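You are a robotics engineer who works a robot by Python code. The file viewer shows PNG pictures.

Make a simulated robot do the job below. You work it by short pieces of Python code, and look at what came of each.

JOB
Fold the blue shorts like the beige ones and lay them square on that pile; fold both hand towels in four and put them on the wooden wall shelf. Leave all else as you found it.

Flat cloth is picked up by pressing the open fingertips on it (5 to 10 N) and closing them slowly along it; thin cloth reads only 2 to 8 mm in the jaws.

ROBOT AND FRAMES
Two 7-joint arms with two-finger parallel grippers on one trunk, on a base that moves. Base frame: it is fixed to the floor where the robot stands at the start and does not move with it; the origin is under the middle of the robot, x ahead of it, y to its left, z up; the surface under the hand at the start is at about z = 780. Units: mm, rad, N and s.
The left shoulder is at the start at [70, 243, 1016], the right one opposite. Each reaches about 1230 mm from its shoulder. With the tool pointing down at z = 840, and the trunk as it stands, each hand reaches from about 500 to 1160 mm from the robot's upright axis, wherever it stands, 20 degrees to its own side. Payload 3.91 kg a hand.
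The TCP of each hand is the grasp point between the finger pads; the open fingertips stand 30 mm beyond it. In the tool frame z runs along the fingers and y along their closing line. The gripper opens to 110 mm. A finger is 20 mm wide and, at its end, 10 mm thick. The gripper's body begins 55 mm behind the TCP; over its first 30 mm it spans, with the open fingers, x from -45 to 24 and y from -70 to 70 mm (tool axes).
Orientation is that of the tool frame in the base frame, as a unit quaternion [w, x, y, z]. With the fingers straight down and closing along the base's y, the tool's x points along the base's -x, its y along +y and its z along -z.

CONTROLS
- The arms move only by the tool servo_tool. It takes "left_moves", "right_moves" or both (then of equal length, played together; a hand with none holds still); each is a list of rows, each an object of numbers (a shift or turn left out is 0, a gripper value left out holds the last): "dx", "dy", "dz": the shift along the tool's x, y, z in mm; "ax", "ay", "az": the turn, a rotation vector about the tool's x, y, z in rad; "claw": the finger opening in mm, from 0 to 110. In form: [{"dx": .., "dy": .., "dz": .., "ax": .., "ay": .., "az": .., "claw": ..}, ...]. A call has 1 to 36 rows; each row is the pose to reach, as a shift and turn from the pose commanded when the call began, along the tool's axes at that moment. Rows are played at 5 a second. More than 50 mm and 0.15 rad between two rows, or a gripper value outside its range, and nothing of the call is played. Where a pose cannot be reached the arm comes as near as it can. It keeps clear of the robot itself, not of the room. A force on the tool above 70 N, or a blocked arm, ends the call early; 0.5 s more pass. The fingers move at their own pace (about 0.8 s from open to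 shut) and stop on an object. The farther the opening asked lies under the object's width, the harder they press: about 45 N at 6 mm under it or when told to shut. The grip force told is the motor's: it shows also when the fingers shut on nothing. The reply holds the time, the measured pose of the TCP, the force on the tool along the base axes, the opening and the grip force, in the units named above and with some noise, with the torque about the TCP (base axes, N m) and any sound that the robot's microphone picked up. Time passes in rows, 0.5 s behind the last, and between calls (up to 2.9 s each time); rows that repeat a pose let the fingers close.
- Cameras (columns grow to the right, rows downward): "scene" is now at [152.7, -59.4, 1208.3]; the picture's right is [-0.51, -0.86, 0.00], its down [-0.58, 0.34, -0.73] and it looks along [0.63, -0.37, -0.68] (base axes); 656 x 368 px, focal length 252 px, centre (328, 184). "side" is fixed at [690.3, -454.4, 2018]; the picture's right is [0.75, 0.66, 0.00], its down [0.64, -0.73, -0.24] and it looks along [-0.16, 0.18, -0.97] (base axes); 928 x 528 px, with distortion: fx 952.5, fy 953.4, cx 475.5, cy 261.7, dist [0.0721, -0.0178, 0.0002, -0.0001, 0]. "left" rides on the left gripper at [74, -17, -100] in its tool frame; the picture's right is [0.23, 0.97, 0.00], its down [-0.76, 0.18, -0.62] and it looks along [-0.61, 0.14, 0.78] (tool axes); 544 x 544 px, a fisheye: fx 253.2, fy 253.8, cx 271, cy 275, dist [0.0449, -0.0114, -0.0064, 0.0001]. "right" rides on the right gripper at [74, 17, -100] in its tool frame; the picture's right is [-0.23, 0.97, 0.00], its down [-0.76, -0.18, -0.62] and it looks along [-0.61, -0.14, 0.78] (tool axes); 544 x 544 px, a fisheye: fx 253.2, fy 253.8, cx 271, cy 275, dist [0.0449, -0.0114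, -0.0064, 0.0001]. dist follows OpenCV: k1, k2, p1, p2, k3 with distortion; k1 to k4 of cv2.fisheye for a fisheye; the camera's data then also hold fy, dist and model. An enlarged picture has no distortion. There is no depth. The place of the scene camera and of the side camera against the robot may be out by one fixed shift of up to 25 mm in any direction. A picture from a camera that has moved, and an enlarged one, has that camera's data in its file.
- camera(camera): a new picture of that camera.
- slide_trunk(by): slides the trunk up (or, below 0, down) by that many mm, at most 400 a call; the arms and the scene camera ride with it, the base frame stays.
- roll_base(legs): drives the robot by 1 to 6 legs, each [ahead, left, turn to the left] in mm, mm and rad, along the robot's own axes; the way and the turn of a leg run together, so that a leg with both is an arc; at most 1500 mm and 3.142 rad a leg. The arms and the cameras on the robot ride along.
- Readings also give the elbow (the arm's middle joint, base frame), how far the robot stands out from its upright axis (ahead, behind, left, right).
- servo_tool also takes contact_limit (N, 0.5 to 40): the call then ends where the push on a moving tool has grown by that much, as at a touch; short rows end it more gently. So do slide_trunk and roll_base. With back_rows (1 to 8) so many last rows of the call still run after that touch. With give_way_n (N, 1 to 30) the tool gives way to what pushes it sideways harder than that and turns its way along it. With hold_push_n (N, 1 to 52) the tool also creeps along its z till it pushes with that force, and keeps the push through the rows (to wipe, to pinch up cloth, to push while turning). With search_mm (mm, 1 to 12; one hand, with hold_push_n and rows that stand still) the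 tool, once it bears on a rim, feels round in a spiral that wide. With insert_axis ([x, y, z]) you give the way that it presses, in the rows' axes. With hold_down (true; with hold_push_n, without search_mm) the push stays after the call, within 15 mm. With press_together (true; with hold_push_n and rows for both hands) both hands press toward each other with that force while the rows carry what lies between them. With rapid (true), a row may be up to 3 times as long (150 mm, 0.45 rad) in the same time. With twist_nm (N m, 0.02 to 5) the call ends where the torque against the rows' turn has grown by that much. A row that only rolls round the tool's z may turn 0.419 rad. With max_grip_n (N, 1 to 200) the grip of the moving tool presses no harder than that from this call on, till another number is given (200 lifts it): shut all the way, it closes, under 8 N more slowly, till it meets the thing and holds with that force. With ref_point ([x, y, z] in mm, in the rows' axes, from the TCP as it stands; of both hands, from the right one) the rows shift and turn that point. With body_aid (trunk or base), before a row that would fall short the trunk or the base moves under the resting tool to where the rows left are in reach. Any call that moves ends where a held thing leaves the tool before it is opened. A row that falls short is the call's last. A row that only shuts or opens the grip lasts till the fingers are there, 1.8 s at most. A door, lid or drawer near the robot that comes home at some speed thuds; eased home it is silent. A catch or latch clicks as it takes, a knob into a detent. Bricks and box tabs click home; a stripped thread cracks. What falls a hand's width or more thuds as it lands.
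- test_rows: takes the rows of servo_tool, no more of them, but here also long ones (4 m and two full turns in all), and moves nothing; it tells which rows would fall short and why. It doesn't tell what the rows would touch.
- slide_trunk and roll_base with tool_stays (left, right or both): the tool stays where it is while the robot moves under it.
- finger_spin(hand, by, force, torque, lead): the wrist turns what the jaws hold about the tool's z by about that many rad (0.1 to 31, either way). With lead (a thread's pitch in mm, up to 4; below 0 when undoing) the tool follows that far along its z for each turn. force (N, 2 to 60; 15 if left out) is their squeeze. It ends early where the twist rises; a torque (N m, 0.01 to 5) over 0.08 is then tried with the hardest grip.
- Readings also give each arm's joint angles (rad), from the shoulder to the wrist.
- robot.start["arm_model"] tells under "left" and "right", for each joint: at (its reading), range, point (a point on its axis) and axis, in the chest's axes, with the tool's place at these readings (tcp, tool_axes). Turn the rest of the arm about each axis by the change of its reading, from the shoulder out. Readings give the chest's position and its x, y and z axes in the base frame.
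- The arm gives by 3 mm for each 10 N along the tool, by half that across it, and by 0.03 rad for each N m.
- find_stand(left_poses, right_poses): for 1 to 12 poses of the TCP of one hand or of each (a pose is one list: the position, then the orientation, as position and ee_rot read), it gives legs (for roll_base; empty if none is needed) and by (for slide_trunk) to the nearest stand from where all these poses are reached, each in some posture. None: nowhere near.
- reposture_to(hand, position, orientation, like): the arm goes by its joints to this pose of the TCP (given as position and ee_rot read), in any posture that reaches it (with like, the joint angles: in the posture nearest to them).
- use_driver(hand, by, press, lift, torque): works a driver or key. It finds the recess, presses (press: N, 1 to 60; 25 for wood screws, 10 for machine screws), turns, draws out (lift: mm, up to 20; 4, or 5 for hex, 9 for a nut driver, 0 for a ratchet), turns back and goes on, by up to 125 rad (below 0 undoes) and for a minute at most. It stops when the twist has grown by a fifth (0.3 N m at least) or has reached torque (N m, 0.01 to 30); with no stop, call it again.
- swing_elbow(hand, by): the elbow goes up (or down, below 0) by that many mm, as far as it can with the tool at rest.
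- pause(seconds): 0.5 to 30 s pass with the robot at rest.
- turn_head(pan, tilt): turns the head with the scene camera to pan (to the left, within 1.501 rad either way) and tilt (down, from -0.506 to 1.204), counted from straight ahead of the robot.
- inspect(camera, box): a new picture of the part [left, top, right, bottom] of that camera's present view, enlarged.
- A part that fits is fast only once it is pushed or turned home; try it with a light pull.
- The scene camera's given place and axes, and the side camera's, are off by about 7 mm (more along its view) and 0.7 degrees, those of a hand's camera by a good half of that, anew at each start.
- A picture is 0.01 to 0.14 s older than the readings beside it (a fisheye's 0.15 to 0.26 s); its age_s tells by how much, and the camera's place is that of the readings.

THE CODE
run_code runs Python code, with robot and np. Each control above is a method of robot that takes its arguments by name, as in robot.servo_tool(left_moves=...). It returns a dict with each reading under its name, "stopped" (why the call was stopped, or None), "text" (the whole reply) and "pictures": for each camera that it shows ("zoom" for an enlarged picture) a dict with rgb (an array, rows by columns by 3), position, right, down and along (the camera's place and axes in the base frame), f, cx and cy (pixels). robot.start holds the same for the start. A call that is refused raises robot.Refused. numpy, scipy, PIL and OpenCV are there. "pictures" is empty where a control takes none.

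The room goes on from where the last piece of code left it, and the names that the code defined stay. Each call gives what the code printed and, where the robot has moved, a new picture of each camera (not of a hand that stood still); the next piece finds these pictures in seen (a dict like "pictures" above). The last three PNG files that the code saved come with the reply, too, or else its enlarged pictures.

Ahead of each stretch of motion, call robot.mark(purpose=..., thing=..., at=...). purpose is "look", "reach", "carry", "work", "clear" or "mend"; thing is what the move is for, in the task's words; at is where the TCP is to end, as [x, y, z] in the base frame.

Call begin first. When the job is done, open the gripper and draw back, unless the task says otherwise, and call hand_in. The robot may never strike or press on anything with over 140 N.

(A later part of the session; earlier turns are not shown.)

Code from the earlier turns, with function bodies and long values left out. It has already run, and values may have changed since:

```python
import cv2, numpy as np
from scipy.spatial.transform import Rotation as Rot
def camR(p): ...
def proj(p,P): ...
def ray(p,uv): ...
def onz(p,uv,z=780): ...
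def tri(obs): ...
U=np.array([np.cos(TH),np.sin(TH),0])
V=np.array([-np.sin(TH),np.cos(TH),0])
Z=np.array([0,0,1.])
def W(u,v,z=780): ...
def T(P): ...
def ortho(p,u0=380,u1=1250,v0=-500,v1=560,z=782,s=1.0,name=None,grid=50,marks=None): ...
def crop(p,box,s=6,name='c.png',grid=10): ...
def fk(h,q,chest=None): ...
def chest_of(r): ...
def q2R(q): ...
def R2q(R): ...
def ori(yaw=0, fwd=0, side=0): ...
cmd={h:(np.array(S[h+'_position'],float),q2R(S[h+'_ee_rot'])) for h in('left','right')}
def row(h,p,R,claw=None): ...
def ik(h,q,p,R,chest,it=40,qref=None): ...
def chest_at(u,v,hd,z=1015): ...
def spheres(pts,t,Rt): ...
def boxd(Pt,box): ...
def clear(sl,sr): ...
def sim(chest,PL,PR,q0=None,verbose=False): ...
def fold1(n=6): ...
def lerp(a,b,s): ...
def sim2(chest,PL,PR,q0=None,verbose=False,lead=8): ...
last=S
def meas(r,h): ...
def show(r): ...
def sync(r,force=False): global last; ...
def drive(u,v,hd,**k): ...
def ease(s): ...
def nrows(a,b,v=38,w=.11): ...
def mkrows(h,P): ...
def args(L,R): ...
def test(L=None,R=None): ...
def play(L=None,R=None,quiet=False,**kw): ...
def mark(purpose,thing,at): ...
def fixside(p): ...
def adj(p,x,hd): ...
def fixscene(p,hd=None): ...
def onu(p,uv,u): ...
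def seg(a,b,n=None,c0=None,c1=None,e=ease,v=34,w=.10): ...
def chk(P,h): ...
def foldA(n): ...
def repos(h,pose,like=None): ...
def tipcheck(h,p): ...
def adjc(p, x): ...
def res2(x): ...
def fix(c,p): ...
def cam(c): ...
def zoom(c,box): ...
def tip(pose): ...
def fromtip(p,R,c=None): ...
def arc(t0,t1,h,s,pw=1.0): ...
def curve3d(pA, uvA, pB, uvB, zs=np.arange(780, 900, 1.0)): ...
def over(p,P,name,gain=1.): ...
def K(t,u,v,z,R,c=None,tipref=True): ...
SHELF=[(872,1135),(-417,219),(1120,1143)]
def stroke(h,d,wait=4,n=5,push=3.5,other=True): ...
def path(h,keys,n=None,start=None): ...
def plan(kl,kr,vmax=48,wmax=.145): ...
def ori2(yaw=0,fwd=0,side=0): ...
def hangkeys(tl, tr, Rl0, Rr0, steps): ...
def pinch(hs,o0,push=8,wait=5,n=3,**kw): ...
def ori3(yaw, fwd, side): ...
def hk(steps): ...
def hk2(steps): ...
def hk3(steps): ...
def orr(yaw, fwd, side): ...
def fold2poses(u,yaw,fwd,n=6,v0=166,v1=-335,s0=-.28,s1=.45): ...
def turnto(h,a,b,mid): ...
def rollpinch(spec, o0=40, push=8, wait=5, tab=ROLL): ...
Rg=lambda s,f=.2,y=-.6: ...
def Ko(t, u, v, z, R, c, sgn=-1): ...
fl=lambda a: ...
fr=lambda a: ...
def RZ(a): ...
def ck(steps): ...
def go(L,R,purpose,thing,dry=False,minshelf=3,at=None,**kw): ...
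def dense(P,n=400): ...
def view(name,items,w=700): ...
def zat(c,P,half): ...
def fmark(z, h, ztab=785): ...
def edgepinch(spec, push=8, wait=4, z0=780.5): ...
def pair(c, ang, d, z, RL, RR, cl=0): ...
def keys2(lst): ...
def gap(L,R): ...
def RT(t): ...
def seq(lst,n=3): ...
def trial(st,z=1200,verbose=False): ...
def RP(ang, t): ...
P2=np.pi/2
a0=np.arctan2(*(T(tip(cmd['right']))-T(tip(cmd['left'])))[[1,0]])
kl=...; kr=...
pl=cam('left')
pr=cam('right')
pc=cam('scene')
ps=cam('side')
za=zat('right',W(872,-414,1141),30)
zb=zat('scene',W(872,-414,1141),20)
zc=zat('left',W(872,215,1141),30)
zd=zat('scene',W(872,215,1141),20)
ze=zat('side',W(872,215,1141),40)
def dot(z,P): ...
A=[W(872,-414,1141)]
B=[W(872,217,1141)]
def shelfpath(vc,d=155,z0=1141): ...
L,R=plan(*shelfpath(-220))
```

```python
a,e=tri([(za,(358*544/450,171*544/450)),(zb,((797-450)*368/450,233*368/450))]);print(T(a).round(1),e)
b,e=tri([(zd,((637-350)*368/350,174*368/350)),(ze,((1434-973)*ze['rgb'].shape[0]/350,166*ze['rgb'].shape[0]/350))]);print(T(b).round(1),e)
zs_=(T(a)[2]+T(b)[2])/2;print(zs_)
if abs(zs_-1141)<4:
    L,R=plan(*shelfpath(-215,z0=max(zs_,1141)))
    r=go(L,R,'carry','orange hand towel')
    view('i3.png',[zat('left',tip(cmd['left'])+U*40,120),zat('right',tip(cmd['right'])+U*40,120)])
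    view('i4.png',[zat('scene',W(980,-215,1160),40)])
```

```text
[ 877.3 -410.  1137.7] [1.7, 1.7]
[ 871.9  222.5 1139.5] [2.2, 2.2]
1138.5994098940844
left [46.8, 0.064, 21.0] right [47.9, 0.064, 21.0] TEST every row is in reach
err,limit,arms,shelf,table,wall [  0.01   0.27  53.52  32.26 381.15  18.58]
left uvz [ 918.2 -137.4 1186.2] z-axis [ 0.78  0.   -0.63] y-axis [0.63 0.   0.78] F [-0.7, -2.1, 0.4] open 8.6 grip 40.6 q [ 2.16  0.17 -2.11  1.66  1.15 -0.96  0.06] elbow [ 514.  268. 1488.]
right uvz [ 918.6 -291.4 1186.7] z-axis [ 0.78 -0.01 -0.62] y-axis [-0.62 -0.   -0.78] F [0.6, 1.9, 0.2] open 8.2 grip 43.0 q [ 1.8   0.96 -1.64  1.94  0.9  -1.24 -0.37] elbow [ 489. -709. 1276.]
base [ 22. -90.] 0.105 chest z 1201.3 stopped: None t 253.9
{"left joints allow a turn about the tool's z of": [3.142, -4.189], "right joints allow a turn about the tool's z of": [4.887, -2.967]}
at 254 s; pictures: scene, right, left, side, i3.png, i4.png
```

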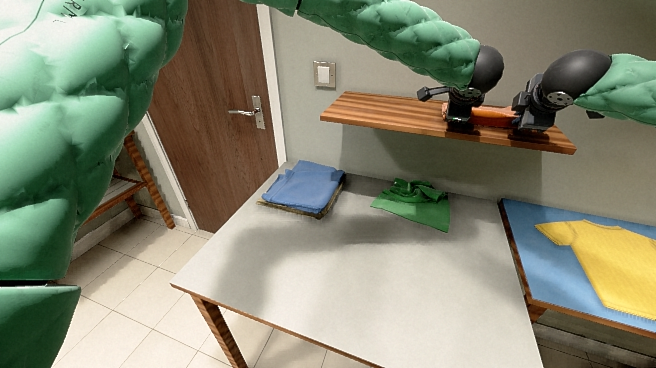

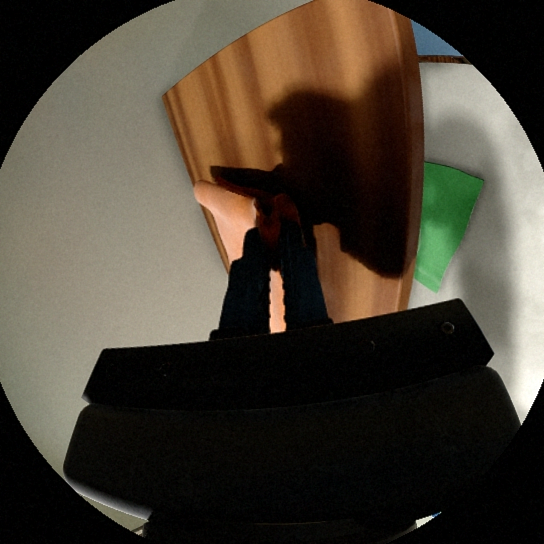

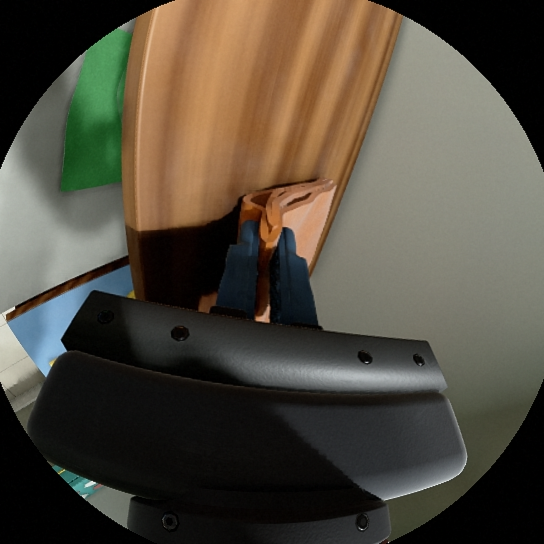

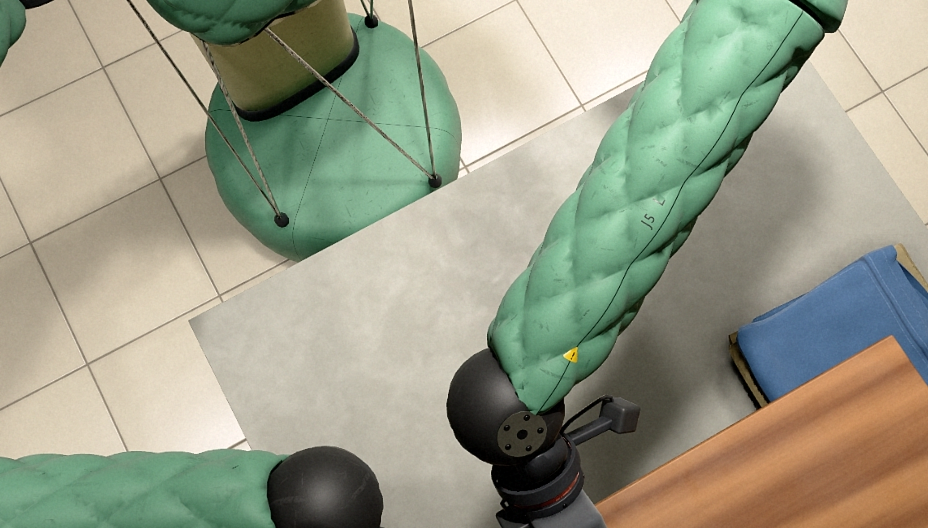

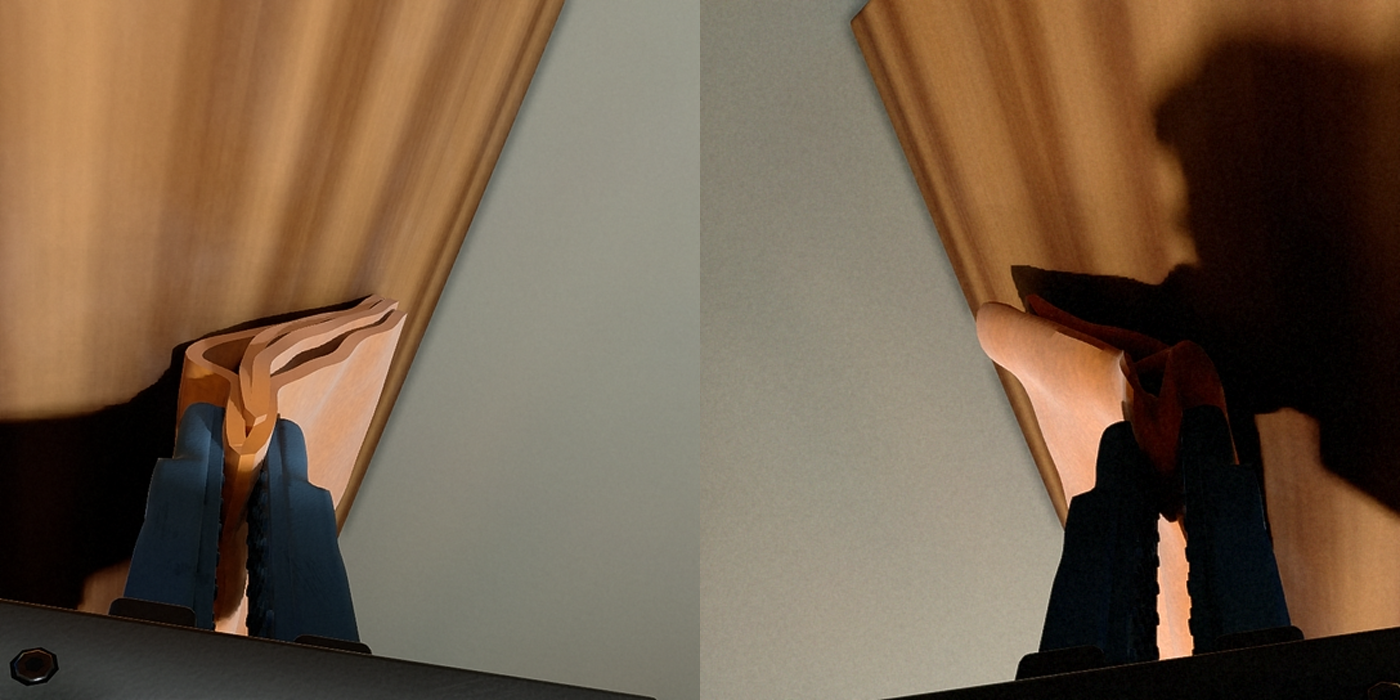

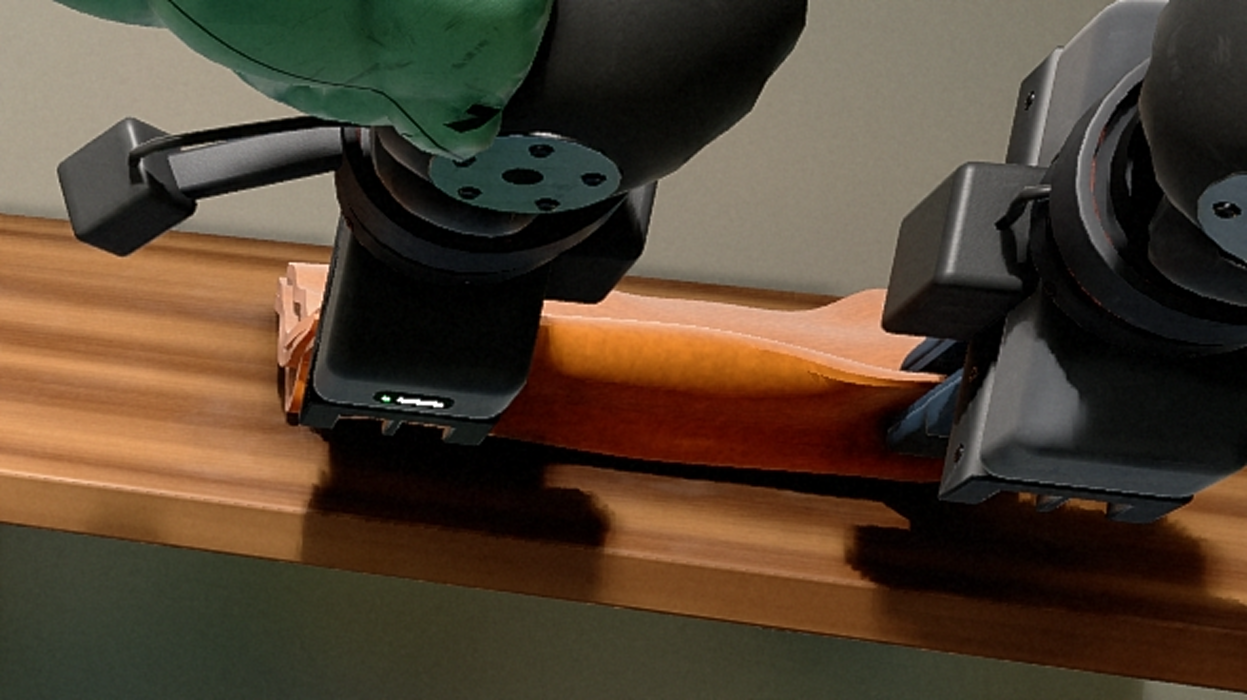

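```python
def shelfrelease(vc,d=155):
    t=T(tip(cmd['left']));u,z=t[0],t[2]
    return keys2([(1,(u-1,vc),-P2,d,z,*RP(-P2,.92),20),(2,(u-4,vc),-P2,d,z+1,*RP(-P2,.95),34),(3,(u-14,vc),-P2,d,z+2,*RP(-P2,.97),38),(5,(u-50,vc),-P2,d+4,z+12,*RP(-P2,.95),38),(8,(u-115,vc+15),-P2,d+30,z+30,*RP(-P2,.75),36)])
L,R=plan(*shelfrelease(-215))
r=go(L,R,'clear','orange hand towel')
view('i5.png',[zat('left',W(990,-170,1150),100),zat('right',W(990,-260,1150),100)])
view('i6.png',[zat('scene',W(980,-215,1160),40)])
```

```text
left [29.9, 0.093, 8.0] right [26.9, 0.093, 8.0] TEST every row is in reach
err,limit,arms,shelf,table,wall [  0.     0.41  55.    32.08 376.73 200.79]
left uvz [ 806.  -106.5 1220.4] z-axis [ 0.68 -0.   -0.73] y-axis [0.73 0.   0.68] F [0.3, -0.3, 0.0] open 35.1 grip 0.0 q [ 2.28  0.29 -2.06  1.88  1.35 -1.04  0.01] elbow [ 463.  324. 1531.]
right uvz [ 805.9 -292.1 1220.6] z-axis [ 0.68  0.   -0.73] y-axis [-0.73 -0.01 -0.68] F [0.1, 0.1, 0.2] open 35.1 grip 0.1 q [ 1.89  1.04 -1.6   2.12  1.13 -1.41 -0.36] elbow [ 453. -738. 1296.]
base [ 22. -90.] 0.105 chest z 1200.5 stopped: None t 256.3
{"left joints allow a turn about the tool's z of": [2.967, -3.142], "right joints allow a turn about the tool's z of": [3.491, -2.618]}
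at 256 s; pictures: scene, right, left, side, i5.png, i6.png
```

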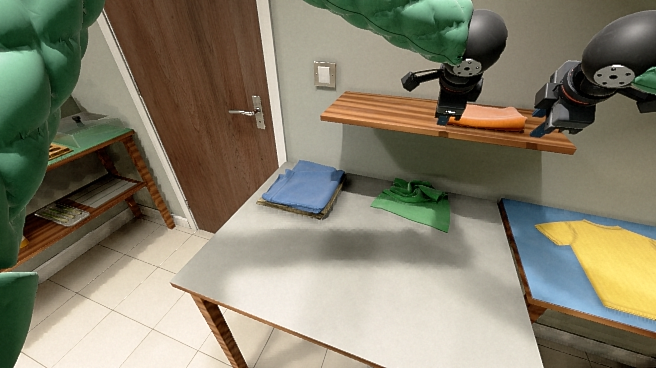

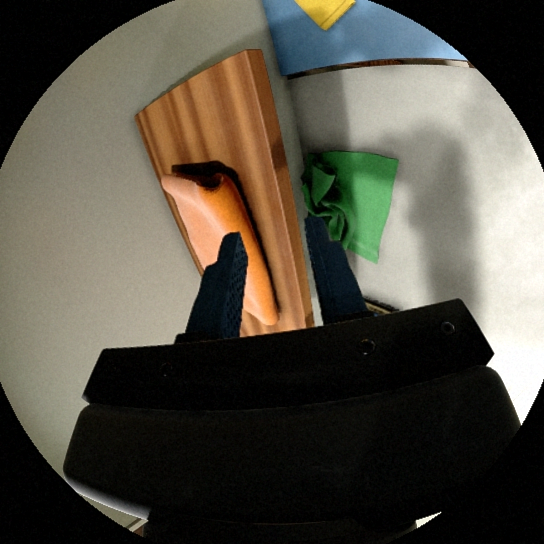

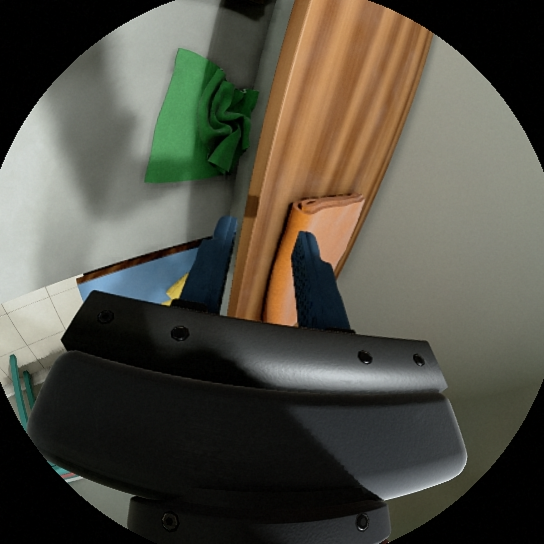

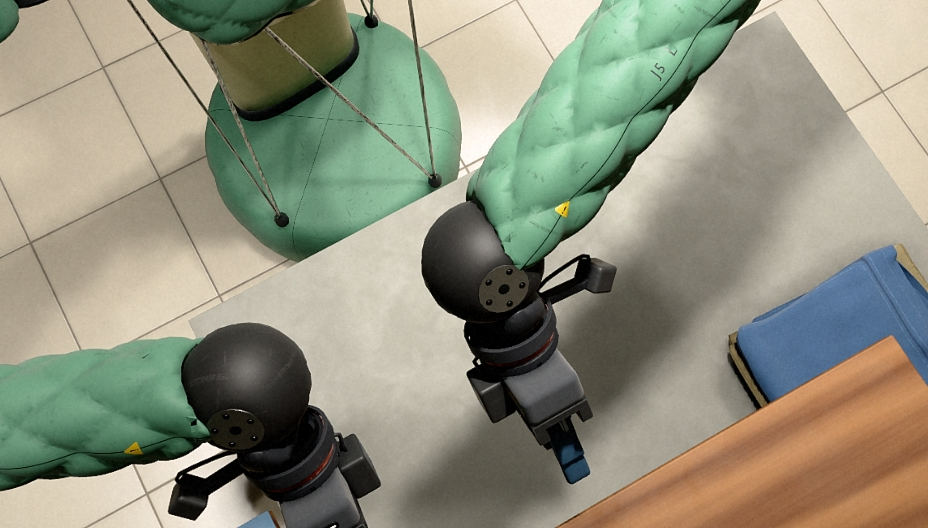

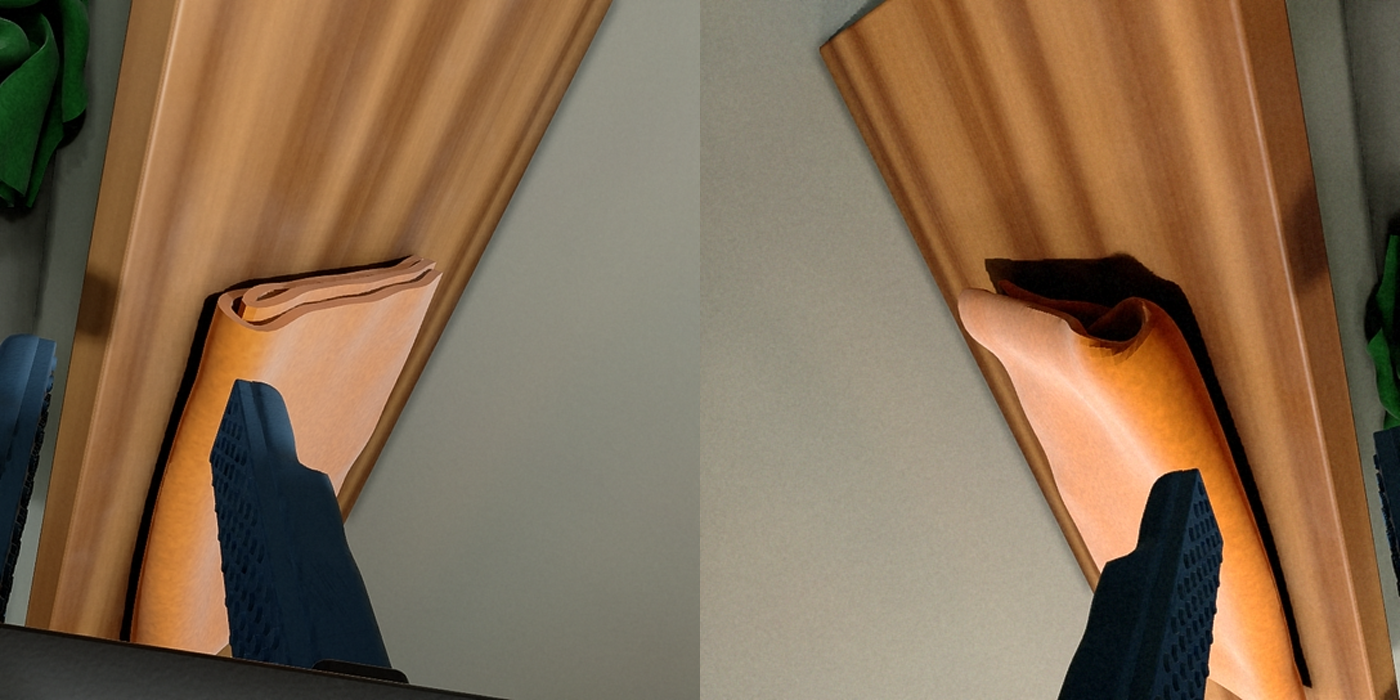

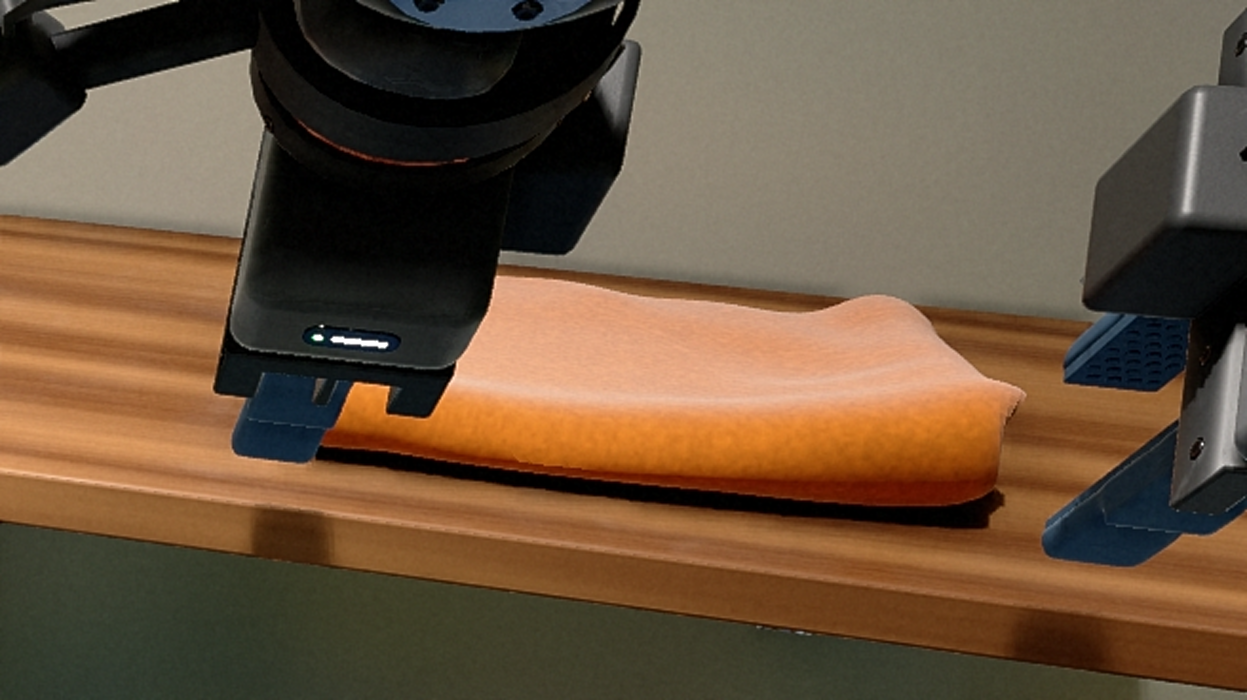

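```python
zl=zat('left',W(990,-170,1150),100);zr=zat('right',W(990,-260,1150),100);zc=zat('scene',W(980,-215,1160),40)
kh=544/700;ks=368/700
print('top closed back',[T(x).round() if i==0 else x for i,x in enumerate(tri([(zr,((968-700)*kh,300*kh)),(zc,(895*ks,297*ks))]))])
print('top closed front',[T(x).round() if i==0 else x for i,x in enumerate(tri([(zr,((1090-700)*kh,338*kh)),(zc,(1025*ks,395*ks))]))])
for n,z,p,zz in(('low closed back',zr,((993-700)*kh,275*kh),1146),('low open back',zl,(415*kh,257*kh),1143),('top open back',zl,(441*kh,274*kh),1160),('open front',zl,(218*kh,300*kh),1150),('closed front',zr,((1165-700)*kh,285*kh),1152)):
    print(n,T(onz(z,p,zz)).round())
gl=zat('left',W(960,-90,790),85);gr=zat('right',W(960,-90,790),75);gc=zat('scene',W(960,-90,790),32)
view('j1.png',[gl,gr]);view('j2.png',[gc])
pl=cam('left');pr=cam('right')
view('j3.png',[ortho(pl,830,1150,-290,110,784,1.75),ortho(pr,830,1150,-290,110,784,1.75)],w=560)
```

```text
top closed back [array([1072., -307., 1158.]), [2.5, 2.5]]
top closed front [array([ 934., -308., 1176.]), [0.8, 0.8]]
low closed back [[1055. -316. 1146.]]
low open back [[1056. -120. 1143.]]
top open back [[1050. -120. 1160.]]
open front [[ 911. -119. 1150.]]
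closed front [[ 918. -317. 1152.]]
at 256 s; pictures: j1.png, j2.png, j3.png
```

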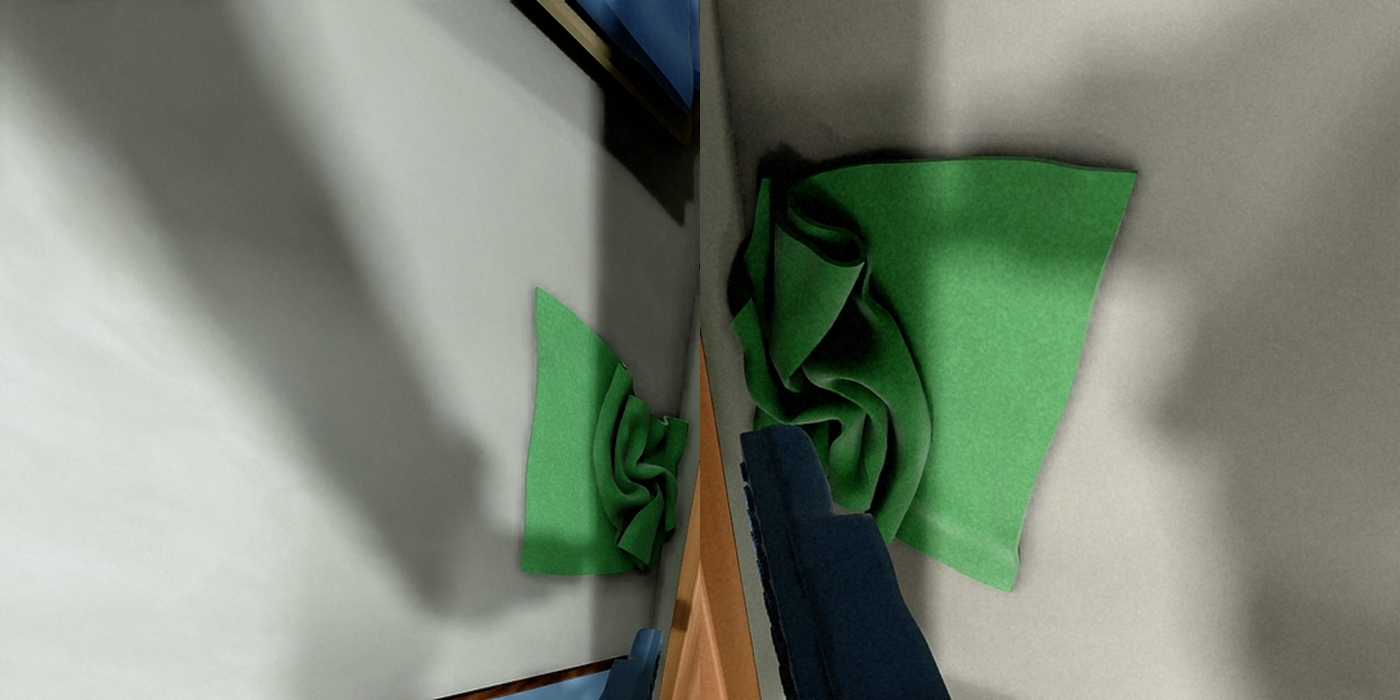

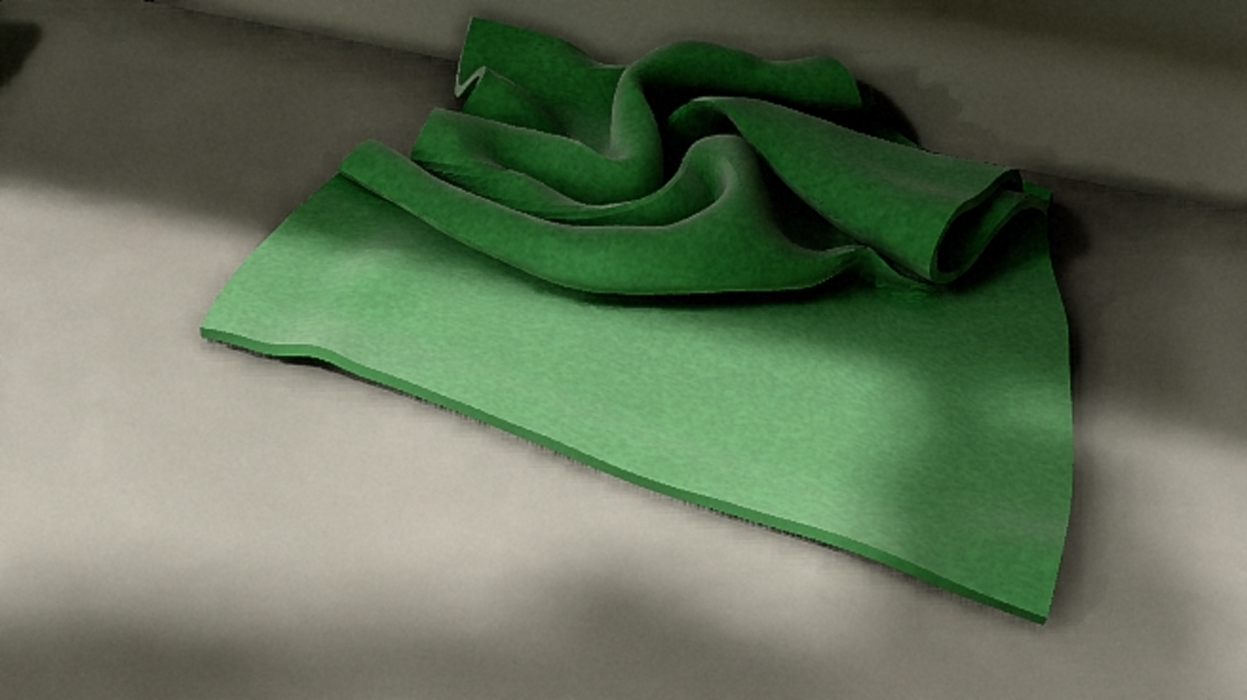

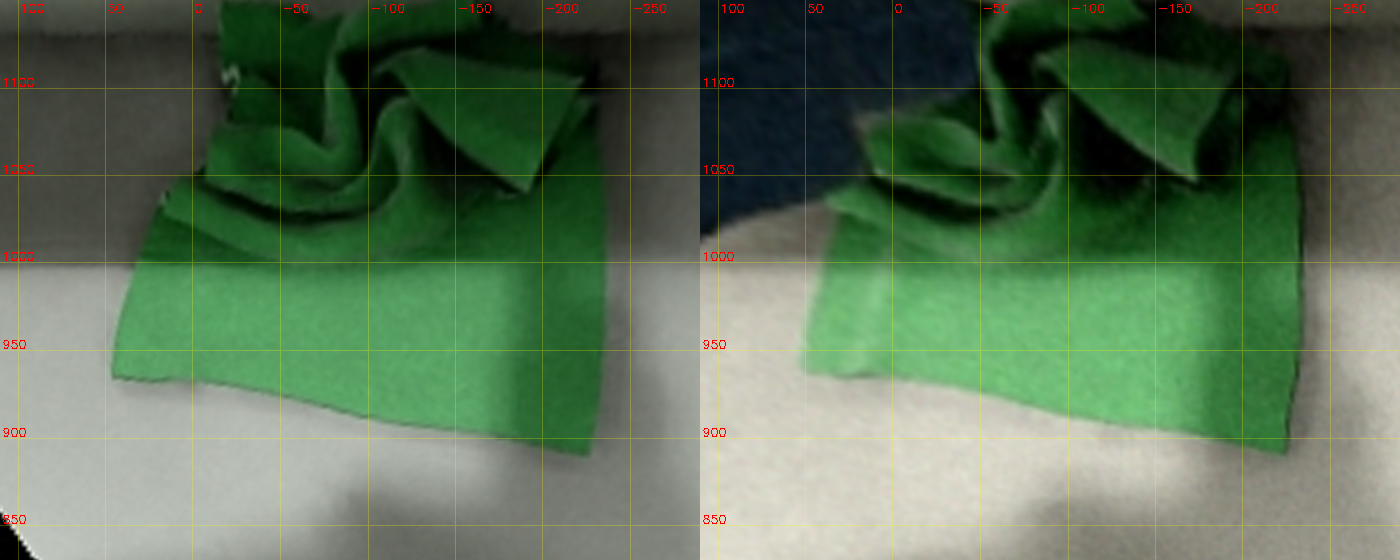

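```python
def lean(R,t): return Rot.from_rotvec(-V*t).as_matrix()@R
yl,yr=-2.519,-.949
kl=[K(4,790,-70,1140,lean(ori3(-1.7,0,0),.6),34),K(11,800,10,930,lean(ori3(-2.1,0,0),.45),32),K(16,880,36,830,lean(ori3(-2.4,0,.04),.28),32),Ko(21,932,51,800,ori3(yl,0,.08),32,-1)]
kr=[K(4,790,-285,1140,lean(ori3(1.15,0,0),.6),34),K(11,790,-250,930,lean(ori3(.25,0,0),.45),32),K(16,845,-228,830,lean(ori3(-.42,0,.04),.25),32),Ko(21,886,-229,800,ori3(yr,0,.08),32,-1)]
L,R=plan(kl,kr)
r=go(L,R,'reach','green hand towel',minshelf=8)
if r is not None:
    view('j4.png',[fmark(zat('left',W(940,38,785),70),'left'),fmark(zat('right',W(900,-218,785),70),'right')])
else: w=sim(chest_of(last),L[1::2],R[1::2],last,verbose=True)
```

```text
left [34.7, 0.072, 22.0] right [33.0, 0.145, 22.0] TEST every row is in reach
err,limit,arms,shelf,table,wall [ 0.01  0.28 94.99  7.79 74.06 86.27]
NOT PLAYED
l [ 2.26  0.3  -2.07  1.89  1.39 -1.03 -0.05] [ 470.  331. 1522.] 0 r [ 1.86  1.04 -1.6   2.13  1.15 -1.43 -0.21] [ 457. -738. 1286.] 0 [ 95. 125. 404. 302.]
l [ 2.24  0.34 -2.09  1.94  1.44 -1.03 -0.16] [ 471.  351. 1510.] 0 r [ 1.81  1.04 -1.59  2.15  1.2  -1.45  0.06] [ 459. -739. 1272.] 0 [108. 116. 386. 313.]
l [ 2.2   0.36 -2.13  1.95  1.41 -0.99 -0.26] [ 479.  365. 1488.] 0 r [ 1.74  1.03 -1.6   2.15  1.17 -1.44  0.31] [ 469. -733. 1254.] 0 [113.  86. 344. 311.]
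l [ 2.14  0.38 -2.19  1.96  1.35 -0.94 -0.35] [ 493.  376. 1459.] 0 r [ 1.66  1.01 -1.62  2.14  1.12 -1.42  0.59] [ 481. -725. 1228.] 0 [120.  64. 285. 307.]
l [ 2.07  0.38 -2.25  1.95  1.31 -0.89 -0.46] [ 508.  382. 1427.] 0 r [ 1.56  0.98 -1.64  2.12  1.06 -1.38  0.86] [ 493. -715. 1197.] 0 [122.  67. 225. 301.]
l [ 2.01  0.39 -2.28  1.91  1.29 -0.86 -0.6 ] [ 520.  385. 1396.] 0 r [ 1.48  0.95 -1.63  2.08  1.04 -1.35  1.12] [ 502. -705. 1169.] 0 [122.  79. 178. 293.]
l [ 1.93  0.38 -2.29  1.81  1.35 -0.82 -0.83] [ 535.  385. 1359.] 0 r [ 1.41  0.91 -1.62  1.99  1.07 -1.33  1.33] [ 516. -687. 1143.] 0 [124.  83. 137. 262.]
l [ 1.86  0.36 -2.28  1.67  1.46 -0.8  -1.1 ] [ 550.  376. 1324.] 0 r [ 1.36  0.86 -1.59  1.87  1.12 -1.3   1.51] [ 529. -667. 1120.] 0 [128.  57. 106. 209.]
l [ 1.8   0.34 -2.25  1.52  1.64 -0.84 -1.39] [ 562.  363. 1294.] 0 r [ 1.33  0.81 -1.56  1.76  1.2  -1.32  1.67] [ 543. -646. 1105.] 0 [131.  32.  90. 161.]
l [ 1.72  0.3  -2.18  1.34  1.83 -0.95 -1.66] [ 574.  345. 1258.] 0 r [ 1.31  0.75 -1.52  1.62  1.3  -1.36  1.82] [ 559. -620. 1094.] 0 [138.   9.  79. 110.]
l [ 1.68  0.28 -2.15  1.24  1.9  -1.02 -1.77] [ 580.  332. 1240.] 0 r [ 1.3   0.72 -1.51  1.55  1.34 -1.37  1.89] [ 566. -608. 1088.] 0 [137.   8.  74.  86.]
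at 256 s; pictures: scene, side
```

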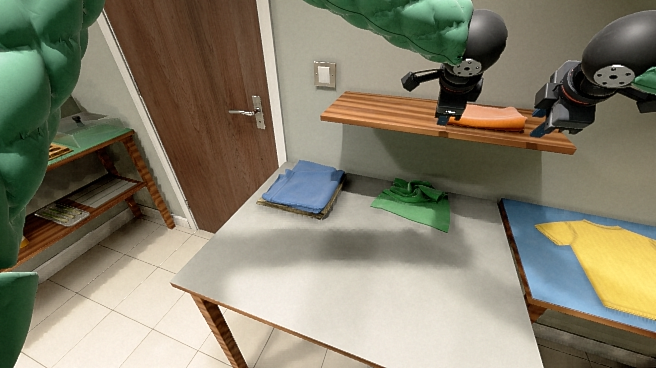

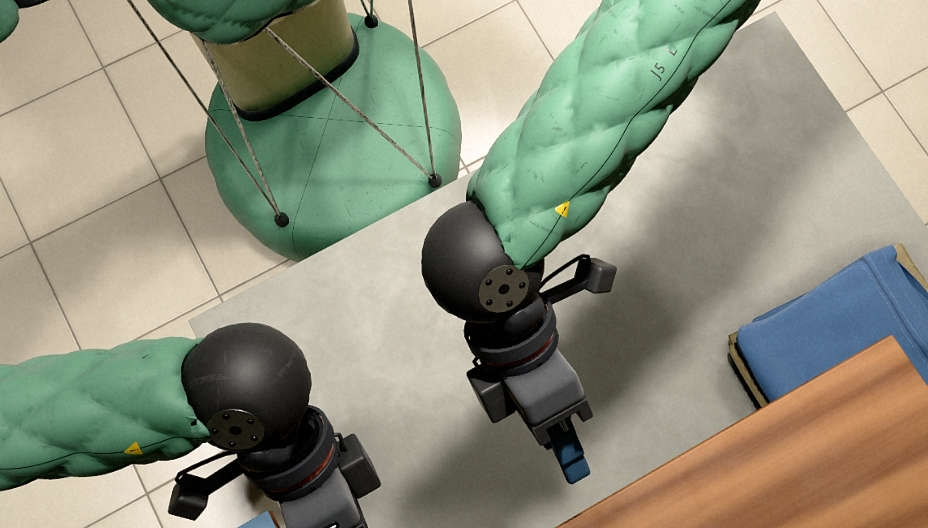

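```python
print(SHELF)
SHELF=[(872,SHELF[0][1]),(-414,222),(1120,1141)]
fl=-.17
kl=[K(4,790,-70,1140,lean(ori3(-1.7,0,0),.6),34),K(11,800,10,925,lean(ori3(-2.1,0,0),.48),32),K(16,880,36,820,lean(ori3(-2.4,0,.04),.33),32),Ko(21,932,51,795,ori3(yl,fl,.08),32,-1)]
kr=[K(4,790,-285,1140,lean(ori3(1.15,0,0),.6),34),K(11,790,-250,925,lean(ori3(.25,0,0),.45),32),K(16,845,-228,820,lean(ori3(-.42,0,.04),.25),32),Ko(21,886,-229,795,ori3(yr,0,.08),32,-1)]
L,R=plan(kl,kr)
r=go(L,R,'reach','green hand towel',minshelf=20)
if r is not None:
    view('j4.png',[fmark(zat('left',W(940,38,785),70),'left'),fmark(zat('right',W(900,-218,785),70),'right')])
else: w=sim(chest_of(last),L[1::2],R[1::2],last,verbose=True)
```

```text
[(872, 1135), (-417, 219), (1120, 1143)]
left [35.5, 0.066, 22.0] right [33.8, 0.145, 22.0] TEST every row is in reach
err,limit,arms,shelf,table,wall [  0.03   0.27  95.    18.32  67.56 106.71]
NOT PLAYED
l [ 2.26  0.3  -2.07  1.89  1.39 -1.03 -0.05] [ 470.  331. 1522.] 0 r [ 1.86  1.04 -1.6   2.13  1.15 -1.43 -0.21] [ 457. -738. 1286.] 0 [ 95. 126. 404. 302.]
l [ 2.24  0.34 -2.09  1.94  1.44 -1.03 -0.16] [ 471.  351. 1510.] 0 r [ 1.81  1.04 -1.59  2.15  1.2  -1.45  0.06] [ 459. -739. 1272.] 0 [108. 117. 386. 313.]
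l [ 2.2   0.36 -2.13  1.96  1.4  -0.99 -0.25] [ 479.  364. 1489.] 0 r [ 1.74  1.03 -1.6   2.15  1.17 -1.44  0.31] [ 469. -733. 1254.] 0 [113.  88. 343. 312.]
l [ 2.14  0.37 -2.2   1.97  1.33 -0.94 -0.33] [ 493.  375. 1459.] 0 r [ 1.66  1.01 -1.62  2.14  1.11 -1.41  0.59] [ 481. -725. 1227.] 0 [119.  66. 282. 309.]
l [ 2.07  0.38 -2.26  1.96  1.26 -0.89 -0.42] [ 508.  380. 1427.] 0 r [ 1.56  0.98 -1.64  2.12  1.06 -1.38  0.86] [ 493. -715. 1195.] 0 [121.  71. 219. 304.]
l [ 2.01  0.38 -2.29  1.92  1.23 -0.86 -0.55] [ 522.  384. 1394.] 0 r [ 1.48  0.95 -1.64  2.08  1.03 -1.35  1.12] [ 502. -705. 1167.] 0 [121.  86. 170. 296.]
l [ 1.92  0.38 -2.3   1.82  1.27 -0.81 -0.77] [ 536.  385. 1354.] 0 r [ 1.4   0.9  -1.62  1.98  1.06 -1.32  1.33] [ 516. -686. 1139.] 0 [124.  93. 126. 267.]
l [ 1.85  0.36 -2.29  1.68  1.36 -0.78 -1.03] [ 551.  377. 1318.] 0 r [ 1.34  0.86 -1.59  1.86  1.11 -1.29  1.51] [ 529. -666. 1115.] 0 [128.  73.  93. 216.]
l [ 1.8   0.33 -2.28  1.55  1.52 -0.8  -1.27] [ 563.  358. 1297.] 0 r [ 1.32  0.81 -1.56  1.75  1.19 -1.31  1.67] [ 543. -645. 1101.] 0 [127.  48.  79. 172.]
l [ 1.76  0.28 -2.25  1.4   1.66 -0.88 -1.49] [ 576.  334. 1275.] 0 r [ 1.3   0.75 -1.52  1.62  1.29 -1.35  1.82] [ 558. -619. 1090.] 0 [129.  24.  71. 127.]
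l [ 1.73  0.25 -2.23  1.33  1.72 -0.93 -1.58] [ 582.  322. 1263.] 0 r [ 1.29  0.72 -1.51  1.55  1.34 -1.37  1.89] [ 565. -607. 1085.] 0 [122.  18.  68. 107.]
at 256 s; pictures: scene, side
```

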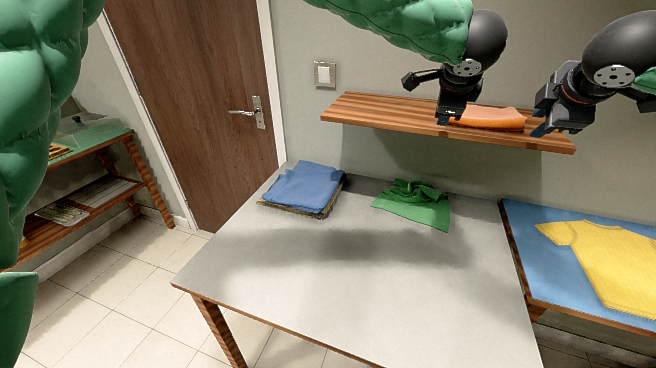

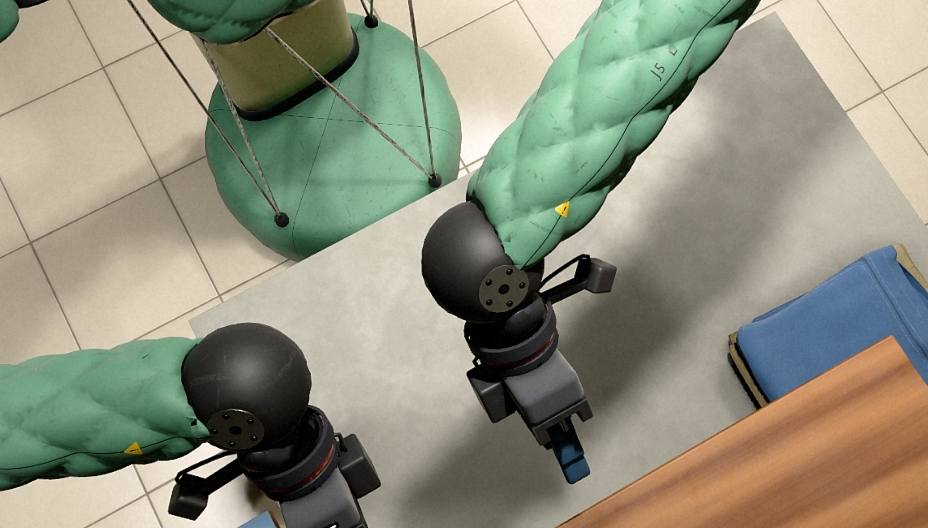

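```python
r=go(L,R,'reach','green hand towel',minshelf=15)
view('j4.png',[fmark(zat('left',W(940,38,785),70),'left'),fmark(zat('right',W(900,-218,785),70),'right')])
print(sim(chest_of(last),[cmd['left']],[cmd['right']],last))
```

```text
left [35.5, 0.066, 22.0] right [33.8, 0.145, 22.0] TEST every row is in reach
err,limit,arms,shelf,table,wall [  0.03   0.27  95.    18.32  67.56 106.71]
left uvz [935.7  36.7 825.7] z-axis [ 0.18  0.03 -0.98] y-axis [ 0.58 -0.81  0.08] F [0.2, -0.2, 0.3] open 32.4 grip 0.1 q [ 1.7   0.31 -2.14  1.37  1.62 -0.98 -1.54] elbow [ 572.  346. 1250.]
right uvz [ 897.4 -220.2  826.1] z-axis [ 0.06  0.05 -1.  ] y-axis [0.81 0.58 0.08] F [0.3, 0.0, 0.0] open 32.0 grip 0.0 q [ 1.3   0.73 -1.5   1.59  1.33 -1.38  1.92] elbow [ 560. -614. 1089.]
base [ 22. -90.] 0.105 chest z 1200.2 stopped: None t 261.2
{"left joints allow a turn about the tool's z of": [1.396, -4.712], "right joints allow a turn about the tool's z of": [1.047, -4.887]}
[  0.      0.423 122.164  22.007  67.553 106.708]
at 261 s; pictures: scene, right, left, side, j4.png
```

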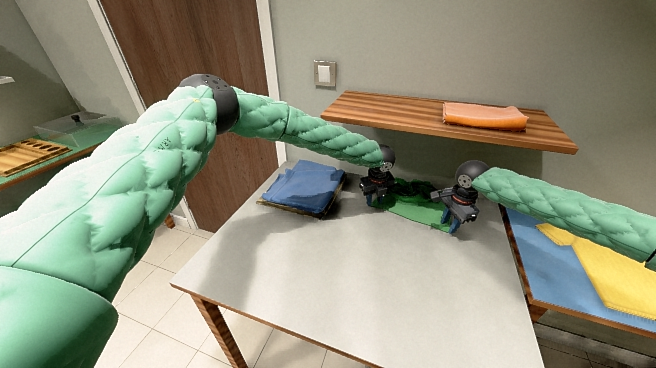

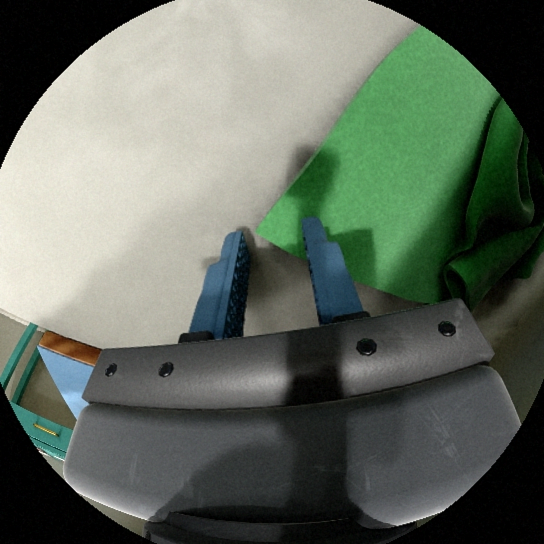

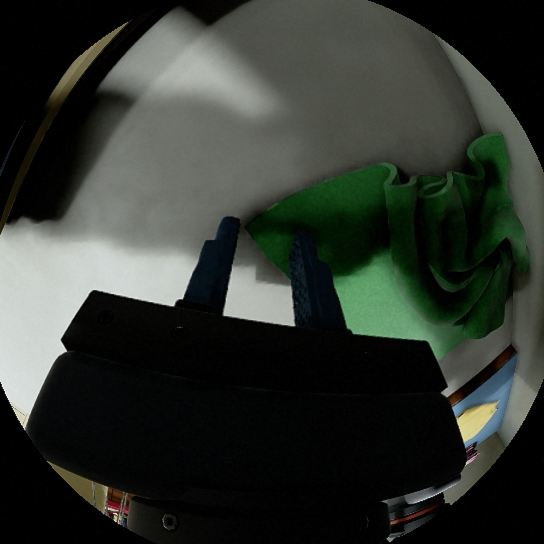

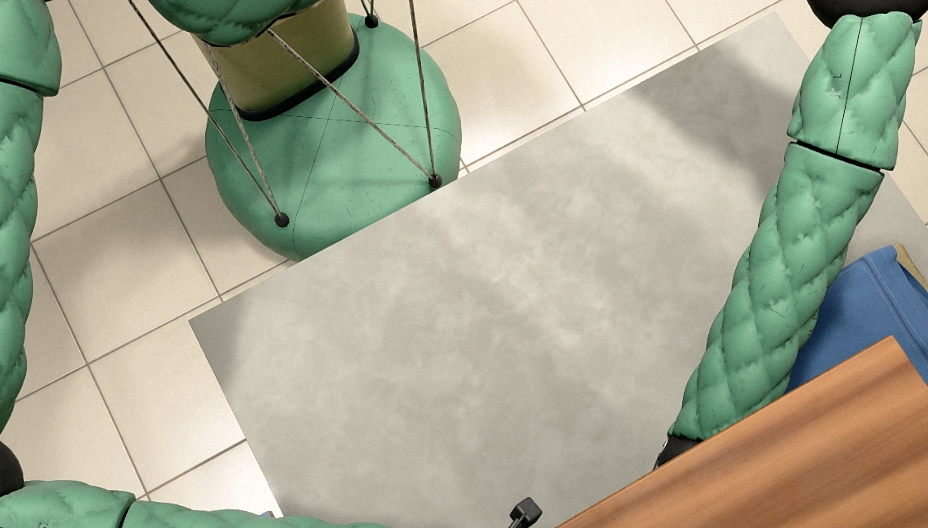

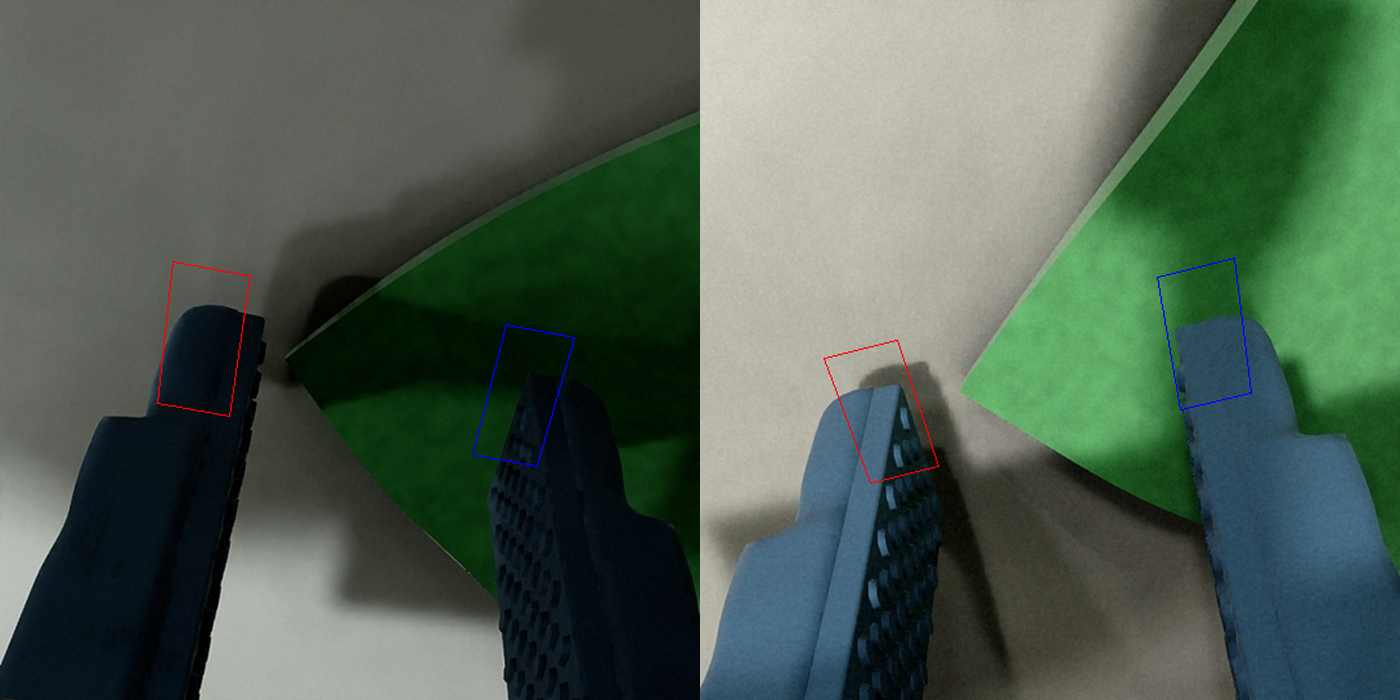

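```python
def edgepinch(spec,push=8,wait=4,z0=780.5,k=0):
    P={}
    for h,(u,v,yaw,fwd,sgn,tab) in spec.items():
        d=-sgn*np.array([-np.sin(yaw),np.cos(yaw)]);c0=tab[0][0]
        f=lambda c,a:Ko(0,u+d[0]*k*(c0-c),v+d[1]*k*(c0-c),z0+10*np.sin(a)+10*abs(np.sin(fwd)),ori3(yaw,fwd,-sgn*a),c,sgn)[1:]
        P[h]=[f(*tab[0])]*wait+[f(c,a) for c,a in tab[1:]]
    r=play(P.get('left'),P.get('right'),hold_push_n=push)
    for h in spec:
        m=meas(r,h);cmd[h]=(m[0]+2.5*m[1][:,2],cmd[h][1])
    return r
tl=[(32,.08),(26,.09),(20,.11),(14,.135),(7,.18),(0,.24),(0,.24)]
L,R=plan([Ko(2,932,51,784.5,ori3(yl,fl,.08),32,-1)],[Ko(2,886,-229,783,ori3(yr,0,.08),32,-1)])
r=go(L,R,'reach','green hand towel',minshelf=15)
mark('work','green hand towel',cmd['right'][0])
r=edgepinch({'left':(932,51,yl,fl,-1,tl),'right':(886,-229,yr,0,-1,tl)},k=.9)
view('j5.png',[zat('left',tip(cmd['left']),70),zat('right',tip(cmd['right']),70)])
print(T(tip(cmd['left'])),T(tip(cmd['right'])),np.linalg.norm(tip(cmd['left'])-tip(cmd['right'])))
```

```text
left [5.2, 0.0, 2.0] right [6.0, 0.0, 2.0] TEST every row is in reach
err,limit,arms,shelf,table,wall [  0.     0.42 121.88  31.3   57.05 106.71]
left uvz [936.4  36.8 815.3] z-axis [ 0.19  0.03 -0.98] y-axis [ 0.58 -0.81  0.08] F [0.0, -0.3, 0.5] open 32.4 grip 0.2 q [ 1.69  0.3  -2.14  1.36  1.61 -0.98 -1.54] elbow [ 573.  344. 1242.]
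right uvz [ 898.  -220.7  814.6] z-axis [ 0.06  0.05 -1.  ] y-axis [0.81 0.58 0.08] F [0.2, 0.5, 0.2] open 32.0 grip 0.1 q [ 1.29  0.73 -1.5   1.58  1.32 -1.37  1.91] elbow [ 560. -613. 1083.]
base [ 22. -90.] 0.105 chest z 1200.2 stopped: None t 262.1
{"left joints allow a turn about the tool's z of": [1.396, -4.712], "right joints allow a turn about the tool's z of": [1.047, -4.887]}
left uvz [941.5  31.2 813.1] z-axis [ 0.27 -0.09 -0.96] y-axis [ 0.57 -0.79  0.23] F [-0.7, 2.9, 7.8] open 3.1 grip 16.0 q [ 1.66  0.35 -2.11  1.4   1.55 -0.85 -1.5 ] elbow [ 565.  366. 1228.]
right uvz [ 904.1 -216.2  811.5] z-axis [ 0.19  0.14 -0.97] y-axis [0.79 0.57 0.24] F [-2.0, -1.1, 9.4] open 2.7 grip 44.9 q [ 1.25  0.76 -1.47  1.62  1.24 -1.23  1.93] elbow [ 546. -627. 1071.]
base [ 22. -90.] 0.105 chest z 1200.4 stopped: None t 264.5
{"left joints allow a turn about the tool's z of": [1.396, -4.538], "right joints allow a turn about the tool's z of": [1.047, -4.887]}
[950.374  28.222 781.984] [ 910.416 -211.679  779.93 ] 243.2144330899552
at 265 s; pictures: scene, right, left, side, j5.png
```

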